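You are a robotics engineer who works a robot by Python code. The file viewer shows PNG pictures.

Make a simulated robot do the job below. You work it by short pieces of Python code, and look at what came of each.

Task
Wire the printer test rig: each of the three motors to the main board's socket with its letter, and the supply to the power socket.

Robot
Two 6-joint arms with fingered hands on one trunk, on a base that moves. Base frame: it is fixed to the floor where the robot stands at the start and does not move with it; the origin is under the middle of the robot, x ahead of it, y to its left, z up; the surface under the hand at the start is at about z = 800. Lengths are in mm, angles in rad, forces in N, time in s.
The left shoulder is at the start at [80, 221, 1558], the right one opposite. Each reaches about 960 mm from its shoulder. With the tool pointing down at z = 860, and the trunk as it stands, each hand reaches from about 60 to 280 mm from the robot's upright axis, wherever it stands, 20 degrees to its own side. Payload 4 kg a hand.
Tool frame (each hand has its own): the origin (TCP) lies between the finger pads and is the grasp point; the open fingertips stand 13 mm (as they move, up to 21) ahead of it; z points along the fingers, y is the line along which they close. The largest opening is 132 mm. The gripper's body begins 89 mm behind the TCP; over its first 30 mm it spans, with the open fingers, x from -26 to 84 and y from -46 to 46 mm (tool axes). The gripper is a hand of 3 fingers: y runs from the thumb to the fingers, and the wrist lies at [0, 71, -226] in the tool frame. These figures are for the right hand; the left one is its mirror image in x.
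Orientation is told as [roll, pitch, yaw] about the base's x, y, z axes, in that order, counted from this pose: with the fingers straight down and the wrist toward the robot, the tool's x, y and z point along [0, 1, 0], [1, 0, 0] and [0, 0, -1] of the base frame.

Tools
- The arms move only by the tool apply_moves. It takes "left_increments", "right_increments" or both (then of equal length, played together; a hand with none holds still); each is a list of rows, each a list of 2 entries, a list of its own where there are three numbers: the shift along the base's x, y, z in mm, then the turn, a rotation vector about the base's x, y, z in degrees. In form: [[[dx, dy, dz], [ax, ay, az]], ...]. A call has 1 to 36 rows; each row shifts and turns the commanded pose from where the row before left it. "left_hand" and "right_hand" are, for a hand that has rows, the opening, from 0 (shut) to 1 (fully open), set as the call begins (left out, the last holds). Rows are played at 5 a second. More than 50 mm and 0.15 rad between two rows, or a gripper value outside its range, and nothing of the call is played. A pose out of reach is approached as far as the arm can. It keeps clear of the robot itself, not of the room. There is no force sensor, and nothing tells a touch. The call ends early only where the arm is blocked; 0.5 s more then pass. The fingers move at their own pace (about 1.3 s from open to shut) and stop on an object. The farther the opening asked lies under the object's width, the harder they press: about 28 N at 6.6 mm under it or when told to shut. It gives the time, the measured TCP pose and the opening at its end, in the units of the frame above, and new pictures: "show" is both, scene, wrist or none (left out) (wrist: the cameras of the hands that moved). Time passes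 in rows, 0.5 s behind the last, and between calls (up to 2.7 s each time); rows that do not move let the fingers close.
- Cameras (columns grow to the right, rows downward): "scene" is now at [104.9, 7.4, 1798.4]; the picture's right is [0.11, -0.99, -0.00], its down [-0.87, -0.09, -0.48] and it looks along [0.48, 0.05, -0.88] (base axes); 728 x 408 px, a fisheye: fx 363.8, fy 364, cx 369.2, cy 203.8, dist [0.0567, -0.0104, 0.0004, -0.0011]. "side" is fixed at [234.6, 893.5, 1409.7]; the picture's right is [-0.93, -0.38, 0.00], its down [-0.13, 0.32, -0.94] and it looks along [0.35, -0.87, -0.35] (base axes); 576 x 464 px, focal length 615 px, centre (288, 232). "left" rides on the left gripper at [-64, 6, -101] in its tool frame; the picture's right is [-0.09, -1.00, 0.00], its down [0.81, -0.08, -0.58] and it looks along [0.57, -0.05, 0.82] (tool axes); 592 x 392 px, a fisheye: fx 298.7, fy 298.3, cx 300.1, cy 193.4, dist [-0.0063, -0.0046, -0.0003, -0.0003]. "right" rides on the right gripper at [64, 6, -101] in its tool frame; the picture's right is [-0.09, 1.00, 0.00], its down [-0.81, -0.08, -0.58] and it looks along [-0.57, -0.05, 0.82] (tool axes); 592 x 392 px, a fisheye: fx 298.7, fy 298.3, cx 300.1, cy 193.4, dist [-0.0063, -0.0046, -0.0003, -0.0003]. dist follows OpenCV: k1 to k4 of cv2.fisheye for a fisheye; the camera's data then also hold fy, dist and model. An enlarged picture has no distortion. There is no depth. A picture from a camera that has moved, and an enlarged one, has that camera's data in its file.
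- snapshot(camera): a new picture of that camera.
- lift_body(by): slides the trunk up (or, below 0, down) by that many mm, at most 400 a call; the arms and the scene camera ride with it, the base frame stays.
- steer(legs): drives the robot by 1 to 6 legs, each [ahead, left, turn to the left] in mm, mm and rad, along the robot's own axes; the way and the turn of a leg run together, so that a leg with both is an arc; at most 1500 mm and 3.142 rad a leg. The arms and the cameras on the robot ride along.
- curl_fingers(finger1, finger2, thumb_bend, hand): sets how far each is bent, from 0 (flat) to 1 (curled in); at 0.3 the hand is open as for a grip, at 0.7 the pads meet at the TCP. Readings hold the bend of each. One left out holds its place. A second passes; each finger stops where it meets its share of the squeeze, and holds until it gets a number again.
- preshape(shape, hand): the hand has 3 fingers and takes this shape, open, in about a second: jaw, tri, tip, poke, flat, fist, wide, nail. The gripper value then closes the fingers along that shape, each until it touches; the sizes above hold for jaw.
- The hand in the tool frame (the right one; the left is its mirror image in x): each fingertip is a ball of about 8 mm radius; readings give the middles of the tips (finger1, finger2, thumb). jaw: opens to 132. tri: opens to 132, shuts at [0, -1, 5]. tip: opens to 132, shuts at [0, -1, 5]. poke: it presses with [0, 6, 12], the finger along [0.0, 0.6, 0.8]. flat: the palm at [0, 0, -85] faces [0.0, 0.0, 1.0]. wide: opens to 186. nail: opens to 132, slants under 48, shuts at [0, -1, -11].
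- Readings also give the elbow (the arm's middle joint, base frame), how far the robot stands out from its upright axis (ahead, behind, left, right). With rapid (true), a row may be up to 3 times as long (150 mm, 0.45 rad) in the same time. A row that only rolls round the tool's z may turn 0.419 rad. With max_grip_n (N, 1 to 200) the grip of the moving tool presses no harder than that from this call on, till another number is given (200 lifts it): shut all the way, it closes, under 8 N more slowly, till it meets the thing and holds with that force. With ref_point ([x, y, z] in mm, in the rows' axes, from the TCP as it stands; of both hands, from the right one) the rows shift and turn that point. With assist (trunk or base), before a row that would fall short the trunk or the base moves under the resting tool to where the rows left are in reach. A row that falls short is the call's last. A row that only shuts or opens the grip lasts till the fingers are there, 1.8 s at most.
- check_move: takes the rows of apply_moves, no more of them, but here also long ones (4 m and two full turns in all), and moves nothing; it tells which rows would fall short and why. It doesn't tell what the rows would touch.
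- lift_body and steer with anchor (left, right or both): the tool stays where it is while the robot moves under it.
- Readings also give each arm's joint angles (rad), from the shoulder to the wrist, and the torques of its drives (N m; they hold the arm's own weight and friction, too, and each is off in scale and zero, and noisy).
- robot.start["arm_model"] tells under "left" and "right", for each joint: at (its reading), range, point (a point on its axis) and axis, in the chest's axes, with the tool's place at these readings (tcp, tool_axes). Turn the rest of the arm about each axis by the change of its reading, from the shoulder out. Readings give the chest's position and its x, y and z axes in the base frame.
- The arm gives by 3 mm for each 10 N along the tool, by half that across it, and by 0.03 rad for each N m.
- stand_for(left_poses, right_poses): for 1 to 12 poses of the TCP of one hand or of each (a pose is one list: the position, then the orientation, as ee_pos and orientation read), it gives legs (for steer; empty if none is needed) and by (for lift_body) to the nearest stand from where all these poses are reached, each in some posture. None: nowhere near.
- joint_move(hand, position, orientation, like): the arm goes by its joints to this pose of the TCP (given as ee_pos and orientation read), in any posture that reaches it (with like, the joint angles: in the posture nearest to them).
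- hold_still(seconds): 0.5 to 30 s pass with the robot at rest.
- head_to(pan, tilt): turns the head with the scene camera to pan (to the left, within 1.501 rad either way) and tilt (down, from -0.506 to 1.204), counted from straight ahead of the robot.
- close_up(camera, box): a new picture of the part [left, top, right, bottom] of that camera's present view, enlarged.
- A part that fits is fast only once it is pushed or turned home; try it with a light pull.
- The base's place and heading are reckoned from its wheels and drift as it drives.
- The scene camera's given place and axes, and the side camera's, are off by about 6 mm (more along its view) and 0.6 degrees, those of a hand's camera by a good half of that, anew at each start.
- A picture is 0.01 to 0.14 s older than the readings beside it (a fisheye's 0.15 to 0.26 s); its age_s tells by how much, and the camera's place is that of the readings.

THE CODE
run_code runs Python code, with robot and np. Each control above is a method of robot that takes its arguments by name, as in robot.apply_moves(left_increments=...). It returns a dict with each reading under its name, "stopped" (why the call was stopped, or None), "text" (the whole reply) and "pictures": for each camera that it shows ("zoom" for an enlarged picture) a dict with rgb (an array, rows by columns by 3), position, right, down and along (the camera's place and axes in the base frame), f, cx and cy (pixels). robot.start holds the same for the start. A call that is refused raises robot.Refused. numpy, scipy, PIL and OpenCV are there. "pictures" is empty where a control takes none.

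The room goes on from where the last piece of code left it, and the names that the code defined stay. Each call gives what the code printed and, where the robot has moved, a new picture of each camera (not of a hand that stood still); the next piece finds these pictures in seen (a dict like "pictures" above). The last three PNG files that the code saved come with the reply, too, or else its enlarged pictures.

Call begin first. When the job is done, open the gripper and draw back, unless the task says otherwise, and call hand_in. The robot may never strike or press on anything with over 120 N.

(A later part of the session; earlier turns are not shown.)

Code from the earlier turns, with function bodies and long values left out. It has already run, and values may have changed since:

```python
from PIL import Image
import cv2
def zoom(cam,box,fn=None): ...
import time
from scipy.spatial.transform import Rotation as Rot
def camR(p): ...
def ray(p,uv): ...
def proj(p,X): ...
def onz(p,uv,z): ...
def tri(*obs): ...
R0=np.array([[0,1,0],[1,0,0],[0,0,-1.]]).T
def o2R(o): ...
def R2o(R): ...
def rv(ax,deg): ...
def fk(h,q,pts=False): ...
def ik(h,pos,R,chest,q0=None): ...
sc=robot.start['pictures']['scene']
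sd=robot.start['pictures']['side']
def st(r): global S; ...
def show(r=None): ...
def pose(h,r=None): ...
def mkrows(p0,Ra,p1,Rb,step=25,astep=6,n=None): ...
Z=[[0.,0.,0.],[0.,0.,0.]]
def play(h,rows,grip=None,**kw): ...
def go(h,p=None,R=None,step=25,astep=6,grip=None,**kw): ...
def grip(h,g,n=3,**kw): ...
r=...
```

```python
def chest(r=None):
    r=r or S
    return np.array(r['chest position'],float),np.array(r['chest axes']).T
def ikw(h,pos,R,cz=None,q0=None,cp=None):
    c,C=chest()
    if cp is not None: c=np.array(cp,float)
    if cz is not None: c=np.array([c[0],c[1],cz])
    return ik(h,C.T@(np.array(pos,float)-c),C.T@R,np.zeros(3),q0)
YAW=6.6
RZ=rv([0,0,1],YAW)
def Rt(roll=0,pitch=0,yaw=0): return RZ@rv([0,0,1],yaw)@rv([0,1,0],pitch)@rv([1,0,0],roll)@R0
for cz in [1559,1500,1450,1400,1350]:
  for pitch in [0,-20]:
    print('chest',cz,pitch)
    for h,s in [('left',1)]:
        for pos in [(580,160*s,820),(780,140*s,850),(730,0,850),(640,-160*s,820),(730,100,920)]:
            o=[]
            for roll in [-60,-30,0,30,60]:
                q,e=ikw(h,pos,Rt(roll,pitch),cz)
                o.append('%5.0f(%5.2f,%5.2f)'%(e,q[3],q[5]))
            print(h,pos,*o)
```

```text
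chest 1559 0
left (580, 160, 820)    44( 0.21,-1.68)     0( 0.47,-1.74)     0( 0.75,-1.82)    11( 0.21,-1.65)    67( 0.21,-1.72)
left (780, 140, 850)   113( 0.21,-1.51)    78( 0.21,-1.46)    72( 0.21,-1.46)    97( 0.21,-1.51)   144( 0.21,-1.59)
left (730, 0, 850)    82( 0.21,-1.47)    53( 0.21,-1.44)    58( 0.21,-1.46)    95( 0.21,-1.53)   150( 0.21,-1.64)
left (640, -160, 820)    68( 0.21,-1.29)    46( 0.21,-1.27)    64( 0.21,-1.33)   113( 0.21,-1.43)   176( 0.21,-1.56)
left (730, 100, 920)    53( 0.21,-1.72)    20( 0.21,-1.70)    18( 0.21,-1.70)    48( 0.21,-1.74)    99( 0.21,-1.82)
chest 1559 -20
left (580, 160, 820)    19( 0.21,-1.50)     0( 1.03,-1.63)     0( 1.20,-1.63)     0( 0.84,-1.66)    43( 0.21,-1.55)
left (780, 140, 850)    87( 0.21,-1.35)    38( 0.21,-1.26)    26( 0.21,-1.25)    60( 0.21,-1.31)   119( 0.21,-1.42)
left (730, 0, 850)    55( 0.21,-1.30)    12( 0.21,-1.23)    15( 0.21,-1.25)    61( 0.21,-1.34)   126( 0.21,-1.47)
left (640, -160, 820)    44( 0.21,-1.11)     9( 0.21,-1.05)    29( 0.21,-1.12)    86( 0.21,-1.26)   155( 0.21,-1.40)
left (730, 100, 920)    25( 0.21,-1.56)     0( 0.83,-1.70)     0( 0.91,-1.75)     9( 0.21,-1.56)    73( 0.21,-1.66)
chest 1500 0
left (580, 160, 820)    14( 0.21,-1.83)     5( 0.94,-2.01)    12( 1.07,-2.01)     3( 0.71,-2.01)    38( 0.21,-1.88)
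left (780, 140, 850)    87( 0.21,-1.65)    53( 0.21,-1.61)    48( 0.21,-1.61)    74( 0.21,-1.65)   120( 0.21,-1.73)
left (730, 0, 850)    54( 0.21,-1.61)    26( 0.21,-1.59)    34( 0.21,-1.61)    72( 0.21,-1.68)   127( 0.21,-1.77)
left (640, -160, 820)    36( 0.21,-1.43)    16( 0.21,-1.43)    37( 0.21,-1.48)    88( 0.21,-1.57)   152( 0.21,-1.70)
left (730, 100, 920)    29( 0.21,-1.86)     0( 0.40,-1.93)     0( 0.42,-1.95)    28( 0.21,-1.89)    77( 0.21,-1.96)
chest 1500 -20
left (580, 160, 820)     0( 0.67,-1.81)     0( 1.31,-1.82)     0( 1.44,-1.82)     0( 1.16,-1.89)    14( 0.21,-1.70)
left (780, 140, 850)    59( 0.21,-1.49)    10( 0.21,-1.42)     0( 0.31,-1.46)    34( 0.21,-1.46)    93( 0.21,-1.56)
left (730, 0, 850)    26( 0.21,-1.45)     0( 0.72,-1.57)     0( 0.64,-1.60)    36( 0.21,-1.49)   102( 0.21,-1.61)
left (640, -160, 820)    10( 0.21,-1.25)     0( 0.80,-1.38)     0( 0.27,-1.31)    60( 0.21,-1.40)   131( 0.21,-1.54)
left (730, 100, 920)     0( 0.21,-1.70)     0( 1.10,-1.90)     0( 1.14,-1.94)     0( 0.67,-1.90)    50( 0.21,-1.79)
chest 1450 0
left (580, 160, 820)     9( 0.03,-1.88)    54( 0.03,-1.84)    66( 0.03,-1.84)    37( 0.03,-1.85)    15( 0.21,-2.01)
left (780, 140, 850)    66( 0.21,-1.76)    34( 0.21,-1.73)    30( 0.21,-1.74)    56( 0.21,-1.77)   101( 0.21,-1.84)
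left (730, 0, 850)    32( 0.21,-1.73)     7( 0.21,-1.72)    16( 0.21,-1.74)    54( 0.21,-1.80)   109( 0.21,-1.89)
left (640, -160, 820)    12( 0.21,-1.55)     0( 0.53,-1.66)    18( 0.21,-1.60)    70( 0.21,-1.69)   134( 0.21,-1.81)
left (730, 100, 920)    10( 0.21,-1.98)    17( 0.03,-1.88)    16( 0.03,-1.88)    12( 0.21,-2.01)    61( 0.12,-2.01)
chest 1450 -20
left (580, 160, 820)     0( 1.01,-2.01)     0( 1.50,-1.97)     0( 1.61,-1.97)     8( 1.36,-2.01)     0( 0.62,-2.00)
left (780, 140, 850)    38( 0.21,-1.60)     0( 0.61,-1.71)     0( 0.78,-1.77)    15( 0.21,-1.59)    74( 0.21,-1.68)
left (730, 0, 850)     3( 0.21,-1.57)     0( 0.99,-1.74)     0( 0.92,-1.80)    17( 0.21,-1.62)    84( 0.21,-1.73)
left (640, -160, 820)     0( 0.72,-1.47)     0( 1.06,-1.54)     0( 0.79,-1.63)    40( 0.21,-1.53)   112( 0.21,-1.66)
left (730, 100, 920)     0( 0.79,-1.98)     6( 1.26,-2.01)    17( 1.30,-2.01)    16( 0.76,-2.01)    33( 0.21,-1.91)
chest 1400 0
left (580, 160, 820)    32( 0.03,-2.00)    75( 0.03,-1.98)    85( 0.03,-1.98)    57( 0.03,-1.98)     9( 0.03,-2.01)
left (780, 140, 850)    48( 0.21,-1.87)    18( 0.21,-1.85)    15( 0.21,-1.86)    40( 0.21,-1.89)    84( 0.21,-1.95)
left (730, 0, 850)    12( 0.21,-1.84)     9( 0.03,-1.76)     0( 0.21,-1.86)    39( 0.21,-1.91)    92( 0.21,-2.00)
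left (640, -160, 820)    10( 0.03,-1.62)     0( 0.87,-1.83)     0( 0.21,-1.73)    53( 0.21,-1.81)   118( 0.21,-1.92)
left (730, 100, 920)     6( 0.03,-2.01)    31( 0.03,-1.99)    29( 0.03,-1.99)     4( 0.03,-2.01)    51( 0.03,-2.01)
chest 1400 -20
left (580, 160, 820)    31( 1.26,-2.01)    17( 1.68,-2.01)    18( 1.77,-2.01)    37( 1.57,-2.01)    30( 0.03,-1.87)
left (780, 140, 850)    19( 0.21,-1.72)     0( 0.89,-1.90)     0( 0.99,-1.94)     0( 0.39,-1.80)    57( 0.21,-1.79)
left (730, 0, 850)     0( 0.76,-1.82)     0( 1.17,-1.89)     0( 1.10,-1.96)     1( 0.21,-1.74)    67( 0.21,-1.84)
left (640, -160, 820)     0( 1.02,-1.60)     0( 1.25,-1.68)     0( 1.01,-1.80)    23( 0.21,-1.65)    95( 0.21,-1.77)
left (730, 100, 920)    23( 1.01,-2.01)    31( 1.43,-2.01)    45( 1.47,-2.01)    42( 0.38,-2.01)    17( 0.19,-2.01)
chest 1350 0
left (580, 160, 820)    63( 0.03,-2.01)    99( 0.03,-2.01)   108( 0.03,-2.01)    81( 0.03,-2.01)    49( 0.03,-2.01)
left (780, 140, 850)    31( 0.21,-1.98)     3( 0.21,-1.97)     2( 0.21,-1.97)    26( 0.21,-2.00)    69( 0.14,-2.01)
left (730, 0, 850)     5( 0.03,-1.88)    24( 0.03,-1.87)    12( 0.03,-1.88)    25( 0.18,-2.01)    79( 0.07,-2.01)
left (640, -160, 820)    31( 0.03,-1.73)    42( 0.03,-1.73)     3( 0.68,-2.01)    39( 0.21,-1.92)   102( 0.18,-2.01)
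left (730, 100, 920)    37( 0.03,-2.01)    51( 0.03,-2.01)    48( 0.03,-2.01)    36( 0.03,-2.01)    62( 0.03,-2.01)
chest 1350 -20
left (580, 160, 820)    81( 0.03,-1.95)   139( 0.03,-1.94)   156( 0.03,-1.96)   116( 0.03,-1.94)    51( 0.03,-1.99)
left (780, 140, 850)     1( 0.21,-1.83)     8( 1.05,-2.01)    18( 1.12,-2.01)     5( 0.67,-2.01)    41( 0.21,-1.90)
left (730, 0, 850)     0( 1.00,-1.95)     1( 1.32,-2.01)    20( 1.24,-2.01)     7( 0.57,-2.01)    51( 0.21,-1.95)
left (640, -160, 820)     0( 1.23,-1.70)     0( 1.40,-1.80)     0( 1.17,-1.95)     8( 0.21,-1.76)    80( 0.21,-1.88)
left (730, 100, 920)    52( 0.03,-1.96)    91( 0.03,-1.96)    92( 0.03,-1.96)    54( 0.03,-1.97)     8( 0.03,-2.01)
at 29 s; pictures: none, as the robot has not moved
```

```python
def go2(pl,Rl,pr,Rr,step=25,astep=6,**kw):
    a=pose('left'); b=pose('right')
    n=max(len(mkrows(*a,pl,Rl,step,astep)),len(mkrows(*b,pr,Rr,step,astep)))
    L=mkrows(*a,pl,Rl,n=n); Rr_=mkrows(*b,pr,Rr,n=n)
    for i in range(0,n,36):
        r=st(robot.apply_moves(left_increments=L[i:i+36],right_increments=Rr_[i:i+36],**kw))
    return r
st(robot.preshape(shape='jaw',hand='left'))
go2([760,200,960],Rt(0,-25),[790,-190,960],Rt(0,-25),left_hand=1.0)
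st(robot.lift_body(by=-55,anchor='both'))
show()
go('left',[760,200,925],Rt(0,-25))
show()
```

```text
left [754.6, 199.8, 963.2] [ -0.17 -25.32   6.7 ] 131.4 jaw [-0.103, 0.443, 0.0, 1.285, 0.031, -1.979, 0.112]
right [786.9, -189.7, 963.9] [ -0.17 -24.81   6.65] 132.0 jaw [0.005, 0.4, 0.0, 1.353, -0.005, -2.014, -0.007]
chest [130.6, -39.7, 1504.4] base [125.6, -39.1, 0.122] t 33.6
go left err [ 1.8  0.  -1.7] 0.26330186254949306
left [761.8, 200.0, 923.3] [ -0.17 -25.21   6.7 ] 131.4 jaw [-0.101, 0.469, 0.0, 1.127, 0.03, -1.854, 0.106]
right [788.2, -189.9, 962.5] [ -0.17 -24.81   6.65] 132.0 jaw [0.005, 0.4, 0.0, 1.351, -0.005, -2.011, -0.007]
chest [130.5, -39.7, 1504.6] base [125.6, -39.1, 0.122] t 35.3
at 35 s; pictures: scene, right, left, side
```

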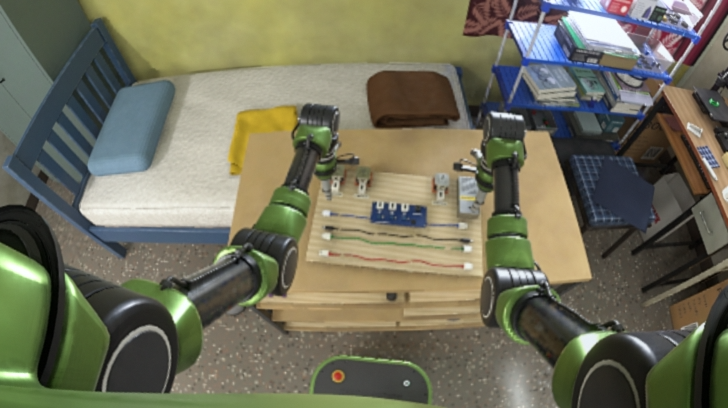

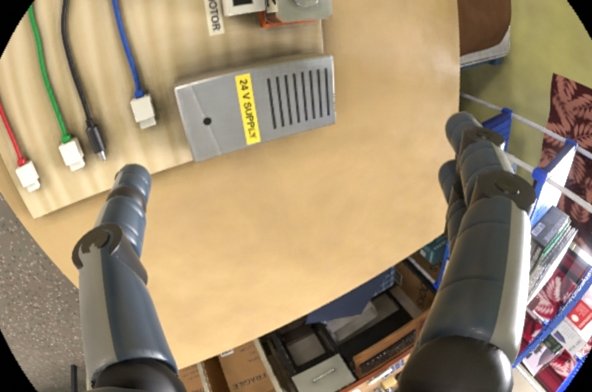

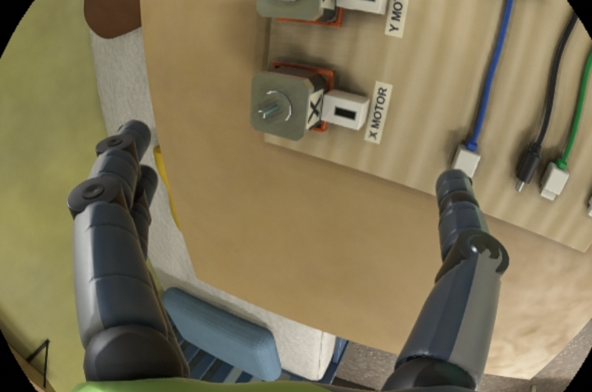

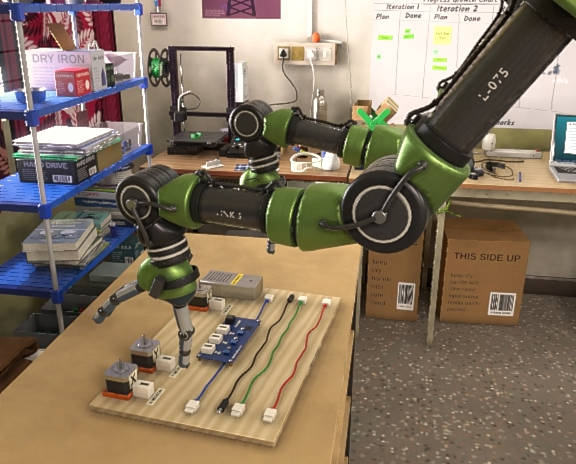

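```python
CAM0={}
for h in ['left','right']:
    p=robot.start['pictures'][h]; t,R=pose(h,robot.start)
    CAM0[h]=dict(t=R.T@(p['position']-t),R=R.T@camR(p),base={k:v for k,v in p.items() if k!='rgb'})
    print(h,CAM0[h]['t'],CAM0[h]['R'].round(4).tolist())
def camnow(h):
    t,R=pose(h); c=dict(CAM0[h]['base']); Rc=R@CAM0[h]['R']
    c.update(position=t+R@CAM0[h]['t'],right=Rc[:,0],down=Rc[:,1],along=Rc[:,2]); return c
V={}
def look(h,X,mm=60,key=None,fn=None):
    if h in('left','right'): c=camnow(h); W,H=592,392
    elif h=='side': c=sd; W,H=576,464
    else: c=robot.snapshot(camera='scene')['pictures']['scene']; W,H=728,408
    uv=proj(c,X); d=np.linalg.norm(np.array(X)-c['position']); s=max(c['f']*mm/d/2,8)
    box=[max(0,uv[0]-s),max(0,uv[1]-s),min(W,uv[0]+s),min(H,uv[1]+s)]
    r=robot.close_up(camera=h,box=[int(round(b)) for b in box]); p=r['pictures']['zoom']
    p['h']=h
    if h in('left','right'): p['tcp']=pose(h)
    if key: V[key]=p
    if fn: Image.fromarray(p['rgb']).save(fn)
    return p
def full(h,key=None):
    p=robot.snapshot(camera=h)['pictures'][h]; p['h']=h
    if h in('left','right'): p['tcp']=pose(h)
    if key: V[key]=p
    return p
def sheet(ims,fn,cols=None):
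    ims=[V[i] if isinstance(i,str) else i for i in ims]
    ims=[i['rgb'] if isinstance(i,dict) else i for i in ims]
    cols=cols or len(ims); H=max(i.shape[0] for i in ims); W=max(i.shape[1] for i in ims)
    rows=-(-len(ims)//cols); out=np.zeros((H*rows,W*cols,3),np.uint8)
    for k,i in enumerate(ims): out[k//cols*H:k//cols*H+i.shape[0],k%cols*W:k%cols*W+i.shape[1]]=i
    Image.fromarray(out).save(fn)
p=full('left','L0')
mX=onz(p,(345,111),832); print(mX)
plugs=dict(bl=onz(p,(466,160),812),kl=onz(p,(528,166),812),gl=onz(p,(554,180),812)); print(plugs)
q=look('left',mX+[15,0,0],90,'L0x'); print({k:v for k,v in q.items() if k!='rgb'}); print(camnow('left'))
look('left',(plugs['kl']+plugs['gl'])/2,60,'L0p')
sheet(['L0x','L0p'],'a.png')
```

```text
left [ -64.51    5.44 -101.93] [[-0.0921, 0.814, 0.5736], [-0.9958, -0.0756, -0.0524], [0.0008, -0.576, 0.8175]]
right [  64.9     5.2  -100.31] [[-0.092, -0.8145, -0.5728], [0.9958, -0.0752, -0.053], [0.0001, -0.5753, 0.818]]
[772.82 198.96 832.  ]
{'bl': array([681.45, 203.79, 812.  ]), 'kl': array([635.91, 185.51, 812.  ]), 'gl': array([609.72, 184.35, 812.  ])}
{'position': array([ 733.1,  131.7, 1017.8]), 'right': array([-0.89, -0.2 , -0.42]), 'down': array([-0.4 ,  0.77,  0.49]), 'along': array([ 0.23,  0.6 , -0.76]), 'f': 1149.2, 'cx': 192.6, 'cy': 689.9, 'age_s': 0.177, 'h': 'left', 'tcp': (array([761.8, 200. , 923.3]), array([[-0.12,  0.9 ,  0.42],
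       [ 0.99,  0.11,  0.05],
       [-0.  ,  0.43, -0.9 ]]))}
{'position': array([ 730.98,  131.73, 1018.01]), 'right': array([-0.88, -0.2 , -0.42]), 'down': array([-0.41,  0.77,  0.49]), 'along': array([ 0.23,  0.6 , -0.76]), 'f': 298.7, 'cx': 300.1, 'cy': 193.4, 'fy': 298.3, 'dist': array([-0.01, -0.  , -0.  , -0.  ]), 'model': 'fisheye', 'age_s': 0.194}
at 35 s; pictures: a.png
```

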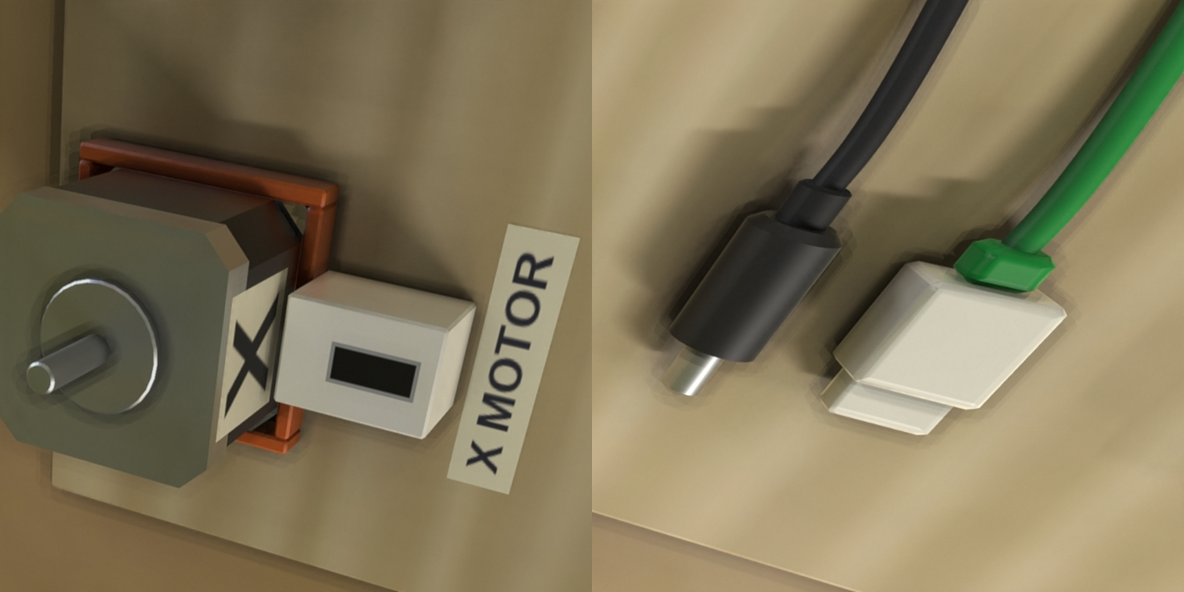

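```python
r=robot.snapshot(camera='left'); print(r.keys()); print(r['text'])
for i in range(3):
    r=st(robot.hold_still(seconds=0.5)); p=full('left'); t,R=pose('left')
    print(t,r['left_orientation'],p['position'],R.T@(p['position']-t),np.degrees(Rot.from_matrix(R.T@camR(p)@CAM0['left']['R'].T).as_rotvec()), r['left_joint angles'],r['chest position'])
```

```text
dict_keys(['stopped', 'text', 'taken', 'pictures'])
taken
[761.8 199.9 923.2] [-0.002, -0.436, 0.118] [ 733.1  131.6 1017.7] [ -64.65    6.79 -100.96] [-0.01 -0.02  0.01] [-0.101, 0.471, 0.0, 1.126, 0.03, -1.854, 0.106] [130.5, -39.7, 1504.6]
[761.8 199.9 923.1] [-0.002, -0.436, 0.118] [ 733.1  131.6 1017.6] [ -64.65    6.79 -100.96] [ 0.   -0.02  0.01] [-0.101, 0.469, 0.0, 1.126, 0.03, -1.854, 0.106] [130.5, -39.7, 1504.6]
[761.7 199.9 923.1] [-0.002, -0.436, 0.118] [ 733.   131.6 1017.6] [ -64.65    6.79 -100.96] [ 0.   -0.03  0.01] [-0.101, 0.469, 0.0, 1.126, 0.03, -1.854, 0.106] [130.5, -39.8, 1504.6]
at 37 s; pictures: scene, side
```

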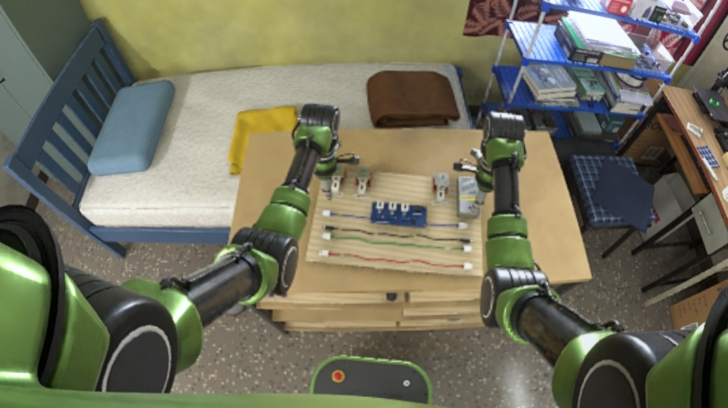

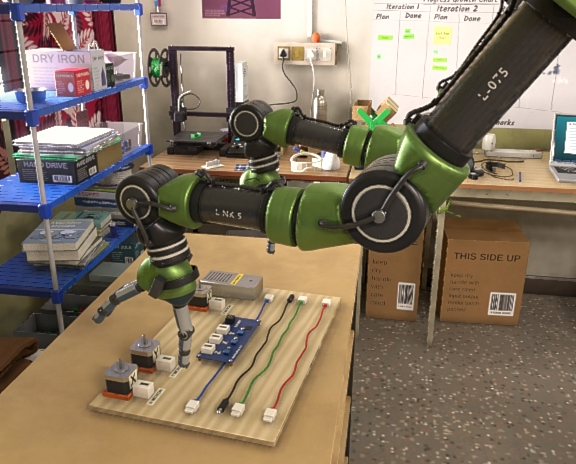

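```python
F=dict(mX=[772,199,832],mY=[779,136,832],mZ=[797,-96,832],bZ=[727,70,832],bX=[731,35,832],bY=[735,0,832],bP=[739,-37,835],
       labX=[750,196,806],labY=[757,132,806],labZ=[775,-99,806],pcb=[685,45,820],pow=[716,-40,820],sup=[775,-180,840],supH=[740,-183,840],
       bl=[681,204,812],kgl=[622,185,812],rl=[570,180,812])
MOUNT={'left':[],'right':[]}
def handpts(h,op=132):
    s=1 if h=='right' else -1; y=op/2+8
    P=[(12,y,5,8),(-12,y,5,8),(0,-y,4,8),(12,y+18,-15,10),(-12,y+18,-15,10),(0,-y-16,-15,10),(14,55,-45,12),(-14,55,-45,12),(0,-55,-40,13),
       (64*s,6,-101,24),(0,25,-105,32),(0,-20,-105,32),(0,15,-130,48),(0,45,-180,45),(0,71,-226,62)]
    return np.array(P,float)
def lowest(h,p,R,op=132):
    P=handpts(h,op); W=P[:,:3]@R.T+p
    return (W[:,2]-P[:,3]).min()
def visible(h,X,marg=15):
    c=camnow(h); uv=proj(c,X); 
    return marg<uv[0]<592-marg and marg<uv[1]<392-marg and np.hypot(uv[0]-300,uv[1]-193)<290 and (np.array(X)-c['position'])@c['along']>0
def survey(h,tag,names,mm=60,dmax=330):
    st(robot.hold_still(seconds=0.5))
    p=full(h,tag); t,R=pose(h); MOUNT[h].append(R.T@(p['position']-t)); got=[]
    for n in names:
        if visible(h,F[n]) and np.linalg.norm(p['position']-F[n])<dmax:
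            look(h,F[n],mm,tag+'_'+n); got.append(n)
    print(tag,t,got)
def safe_go(h,p,R,zmin=895,op=132,**kw):
    p=np.array(p,float); lo=lowest(h,p,R,op)
    if lo<zmin: p[2]+=zmin-lo
    q,e=ikw(h,p,R,q0=S[h+'_joint angles'])
    if e>3: print('unreach',p,e); return False
    p0,Ra=pose(h); w=Rot.from_matrix(R@Ra.T).as_rotvec()
    lo=min(lowest(h,p0+(p-p0)*u,Rot.from_rotvec(w*u).as_matrix()@Ra,op) for u in np.linspace(0,1,9))
    if lo<zmin-6: print('path low',lo); return False
    go(h,p,R,**kw); return True
NL=['mX','mY','bZ','bX','bY','bP','pcb','pow','bl','kgl','rl','labX','labY']
t0=time.time()
survey('left','L0',NL)
for i,(p,R) in enumerate([([760,170,940],Rt(-25,-25)),([700,100,945],Rt(-25,-20,20)),([740,60,945],Rt(-10,-30,-25)),([760,150,950],Rt(20,-35,0))]):
    if safe_go('left',p,R): survey('left','L%d'%(i+1),NL)
print(time.time()-t0); print(np.array(MOUNT['left']))
sheet(['L1','L2','L3','L4'],'a.png',2)
```

```text
L0 [761.7 199.9 923.1] ['mX', 'mY', 'bl', 'kgl', 'labX', 'labY']
path low 880.2227520565564
path low 880.2227520565564
path low 880.2227520565564
path low 880.2227520565564
10.203599691390991
[[ -64.65    6.79 -100.96]]
Traceback (most recent call last):
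  File "code12", line 39, in <module>
    sheet(['L1','L2','L3','L4'],'a.png',2)
    ~~~~~^^^^^^^^^^^^^^^^^^^^^^^^^^^^^^^^^
  File "code10", line 29, in sheet
    ims=[V[i] if isinstance(i,str) else i for i in ims]
         ~^^^
KeyError: 'L1'
at 37 s; pictures: scene, side, 058_zoom.png, 059_zoom.png, 060_zoom.png
```

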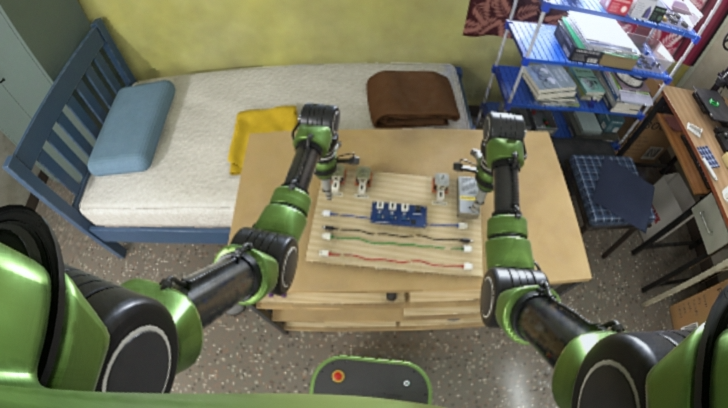

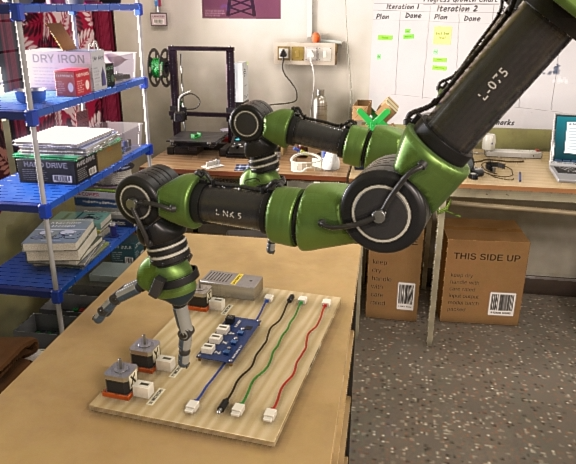

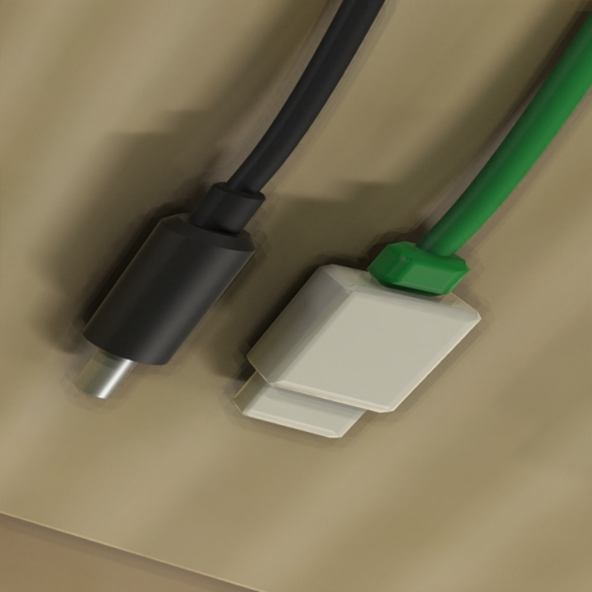

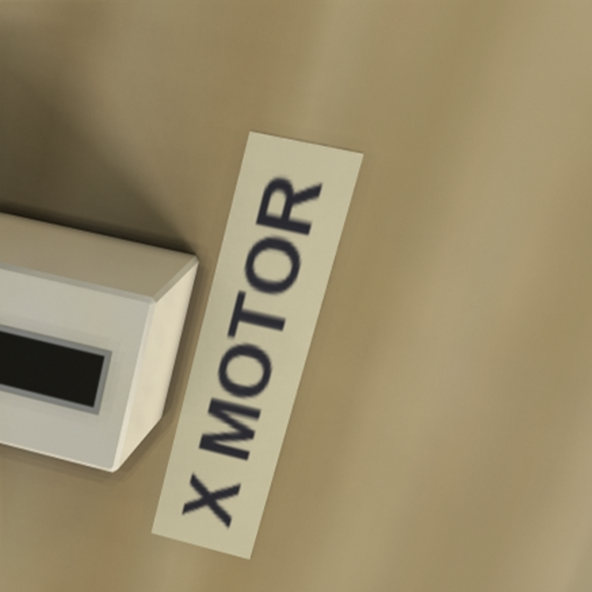

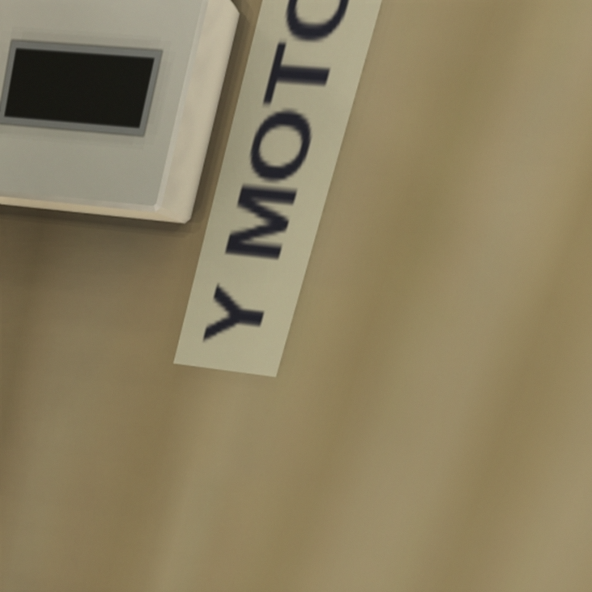

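```python
go('left',[760,200,942],Rt(0,-25))
for i,(p,R) in enumerate([([760,170,940],Rt(-25,-25)),([700,100,945],Rt(-25,-20,20)),([740,60,945],Rt(-10,-30,-25)),([760,150,950],Rt(20,-35,0))]):
    if safe_go('left',p,R): survey('left','L%d'%(i+1),NL)
print(np.array(MOUNT['left']))
sheet([k for k in ['L1','L2','L3','L4'] if k in V],'a.png',2)
```

```text
L1 [760.5 171.  939. ] ['mX', 'mY', 'bZ', 'pcb', 'bl', 'kgl', 'rl', 'labX', 'labY']
go left err [-0.5 -2.2  0.5] 0.32257485056760715
L2 [699.2  97.9 945.8] ['mX', 'mY', 'bZ', 'bX', 'bY', 'pcb', 'pow', 'bl', 'kgl', 'rl', 'labX', 'labY']
L3 [739.9  59.7 946. ] ['mX', 'mY', 'bZ', 'bX', 'bY', 'pcb', 'bl', 'kgl', 'rl', 'labX', 'labY']
L4 [760.3 149.7 948.7] ['mX', 'mY', 'bl', 'kgl', 'rl', 'labX', 'labY']
[[ -64.65    6.79 -100.96]
 [ -66.01    5.61 -102.12]
 [ -65.66    6.2  -102.37]
 [ -64.32    6.25 -100.19]
 [ -64.75    6.49  -99.  ]]
at 48 s; pictures: scene, left, side, a.png
```

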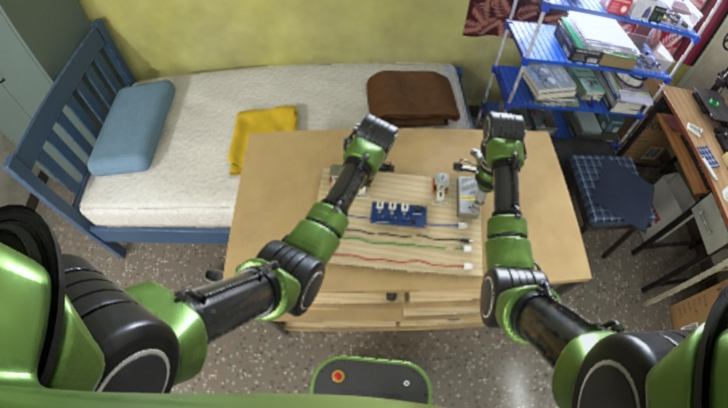

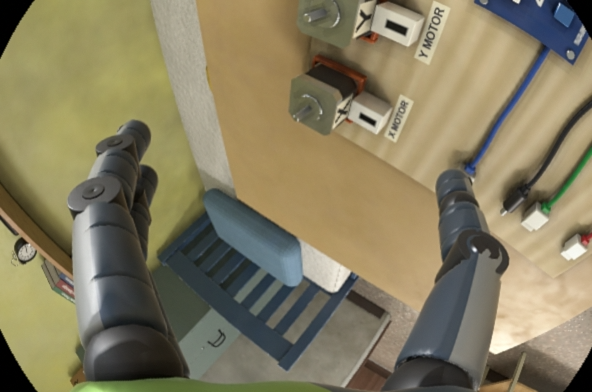

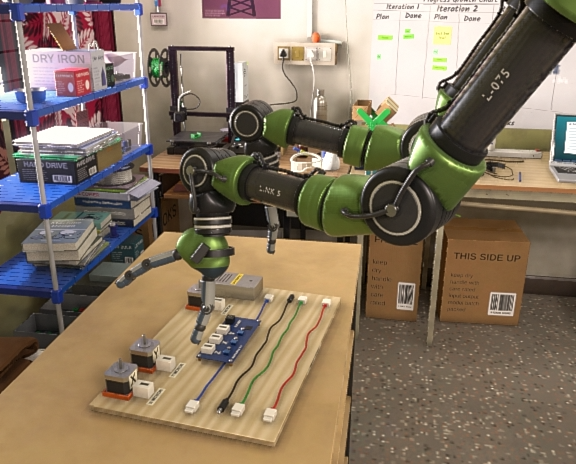

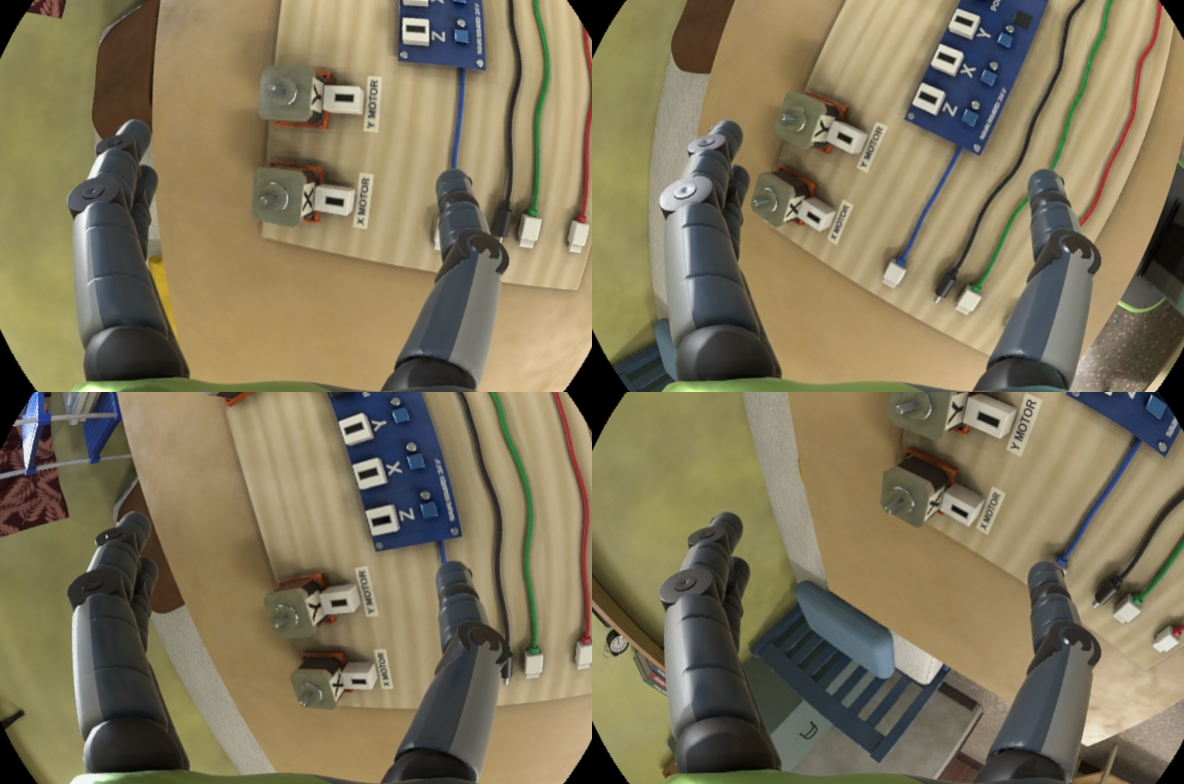

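```python
for i,(p,R) in enumerate([([690,150,945],Rt(-35,-15,-40)),([720,40,950],Rt(-40,-20,10))]):
    if safe_go('left',p,R): survey('left','L%d'%(i+5),NL+['mZ','labZ'])
safe_go('left',[720,260,960],Rt(0,-25))
F.update(br=[718,-163,812],kgr=[665,-180,812],rr=[615,-188,812])
NR=['mZ','labZ','bZ','bX','bY','bP','pcb','pow','br','kgr','rr','sup','supH','mY','labY']
for i,(p,R) in enumerate([([790,-150,945],Rt(25,-25)),([720,-110,945],Rt(25,-20,-20)),([750,-40,945],Rt(10,-30,25)),([760,-150,950],Rt(-15,-35,0)),([710,-130,945],Rt(35,-15,40)),([730,0,950],Rt(40,-20,-10))]):
    if safe_go('right',p,R): survey('right','R%d'%(i+1),NR)
print(np.array(MOUNT['left']).mean(0),np.array(MOUNT['right']))
sheet([k for k in ['R1','R2','R3','R4','R5','R6'] if k in V],'a.png',2)
```

```text
unreach [690. 150. 945.] 5.6082596918895185
go left err [ 1.7  1.4 -1.6] 0.2998105567181884
L6 [721.9  41.1 948.5] ['mX', 'mY', 'bZ', 'bX', 'bY', 'bP', 'pcb', 'pow', 'labX', 'labY', 'mZ', 'labZ']
go left err [  0.4 -70.5  -3.4] 12.27904408955457
R1 [ 789.4 -150.   943.9] ['mZ', 'labZ', 'bP', 'pow', 'br', 'kgr', 'rr', 'sup', 'supH']
R2 [ 719.8 -109.4  947.2] ['mZ', 'labZ', 'bY', 'bP', 'pow', 'br', 'kgr', 'rr', 'sup', 'supH']
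R3 [750.6 -38.7 944.2] ['mZ', 'labZ', 'bX', 'bY', 'bP', 'pow', 'br', 'kgr', 'rr', 'sup', 'supH']
R4 [ 759.6 -149.8  948.2] ['br', 'kgr', 'rr', 'sup', 'supH']
unreach [ 710. -130.  945.] 13.42954218268966
go right err [-1.4 -2.9  2.6] 0.38766465203790224
R6 [728.3  -3.  952.4] ['mZ', 'labZ', 'bZ', 'bX', 'bY', 'bP', 'pcb', 'pow', 'br', 'mY', 'labY']
[ -64.73    6.11 -100.95] [[  63.35    7.03  -99.49]
 [  64.87    6.32  -99.77]
 [  63.02    6.43 -100.46]
 [  63.92    6.65  -98.64]
 [  63.99    9.22  -99.64]]
at 65 s; pictures: scene, right, left, side, a.png
```

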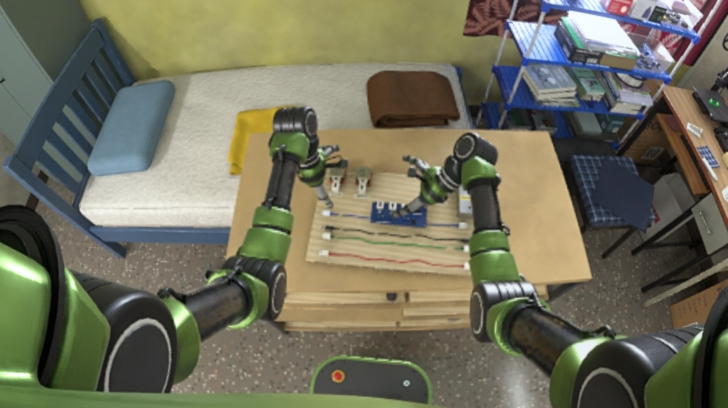

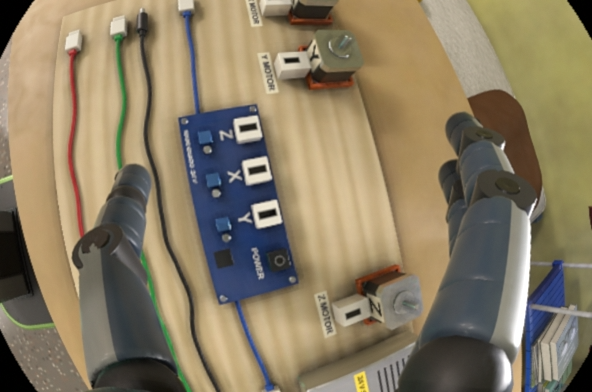

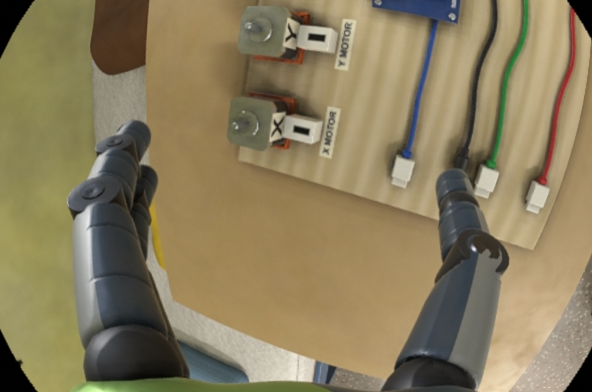

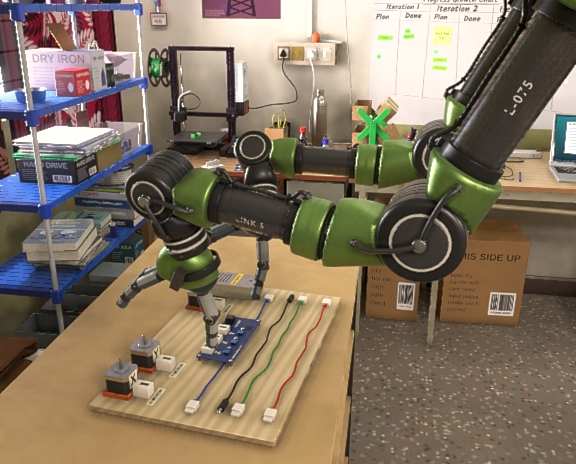

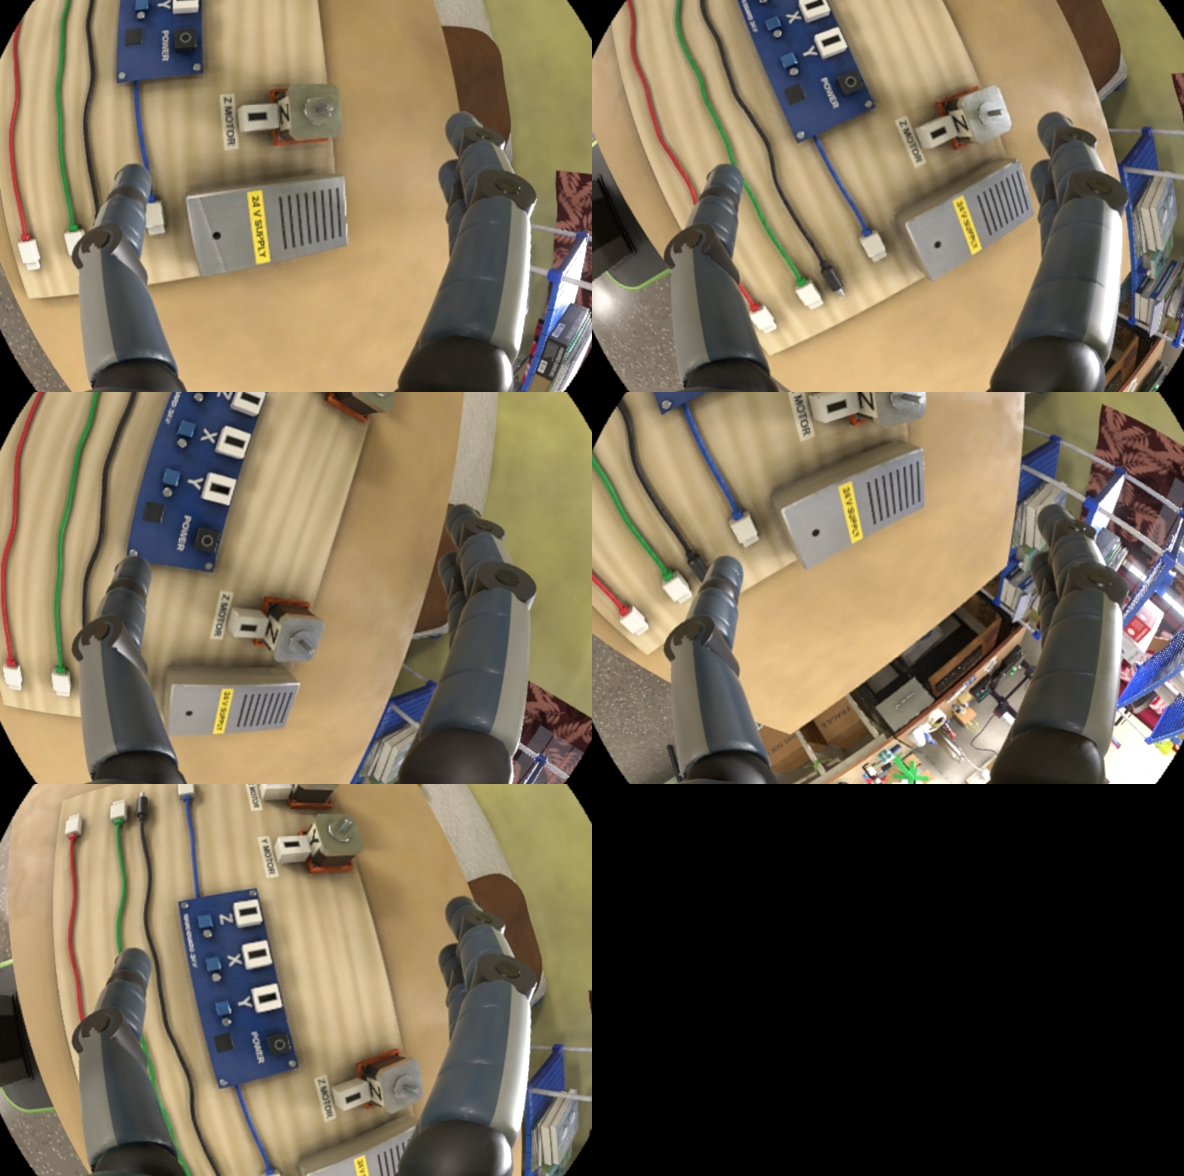

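```python
EX=RZ[:,0]; EY=RZ[:,1]; EZ=np.array([0,0,1.])
def rect(p,C,mm=50,res=0.125,ax=None):
    n=int(mm/res); u=(np.arange(n)-(n-1)/2)*res
    a,b=(-EY,-EX) if ax is None else ax
    X=np.array(C,float)+u[None,:,None]*a+u[:,None,None]*b
    uv=proj(p,X.reshape(-1,3)).reshape(n,n,2).astype(np.float32)-0.5*PIXOFF
    return cv2.remap(p['rgb'],uv[...,0],uv[...,1],cv2.INTER_LINEAR)
PIXOFF=1
def unrect(C,ij,mm=50,res=0.125,ax=None):
    n=int(mm/res); a,b=(-EY,-EX) if ax is None else ax
    return np.array(C,float)+(ij[0]-(n-1)/2)*res*a+(ij[1]-(n-1)/2)*res*b
ims=[]
for n in ['mX','mY','mZ','bZ','bX','bY','bP','supH']:
    ks=[k for k in V if k.endswith('_'+n)]
    print(n,ks)
    row=[cv2.resize(rect(V[k],F[n]),(160,160),interpolation=cv2.INTER_AREA) for k in ks][:8]
    ims+=row+[np.zeros((160,160,3),np.uint8)]*(8-len(row))
sheet(ims,'a.png',8)
```

```text
mX ['L0_mX', 'L1_mX', 'L2_mX', 'L3_mX', 'L4_mX', 'L6_mX']
mY ['L0_mY', 'L1_mY', 'L2_mY', 'L3_mY', 'L4_mY', 'L6_mY', 'R6_mY']
mZ ['L6_mZ', 'R1_mZ', 'R2_mZ', 'R3_mZ', 'R6_mZ']
bZ ['L1_bZ', 'L2_bZ', 'L3_bZ', 'L6_bZ', 'R6_bZ']
bX ['L2_bX', 'L3_bX', 'L6_bX', 'R3_bX', 'R6_bX']
bY ['L2_bY', 'L3_bY', 'L6_bY', 'R2_bY', 'R3_bY', 'R6_bY']
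bP ['L6_bP', 'R1_bP', 'R2_bP', 'R3_bP', 'R6_bP']
supH ['R1_supH', 'R2_supH', 'R3_supH', 'R4_supH']
at 65 s; pictures: a.png
```

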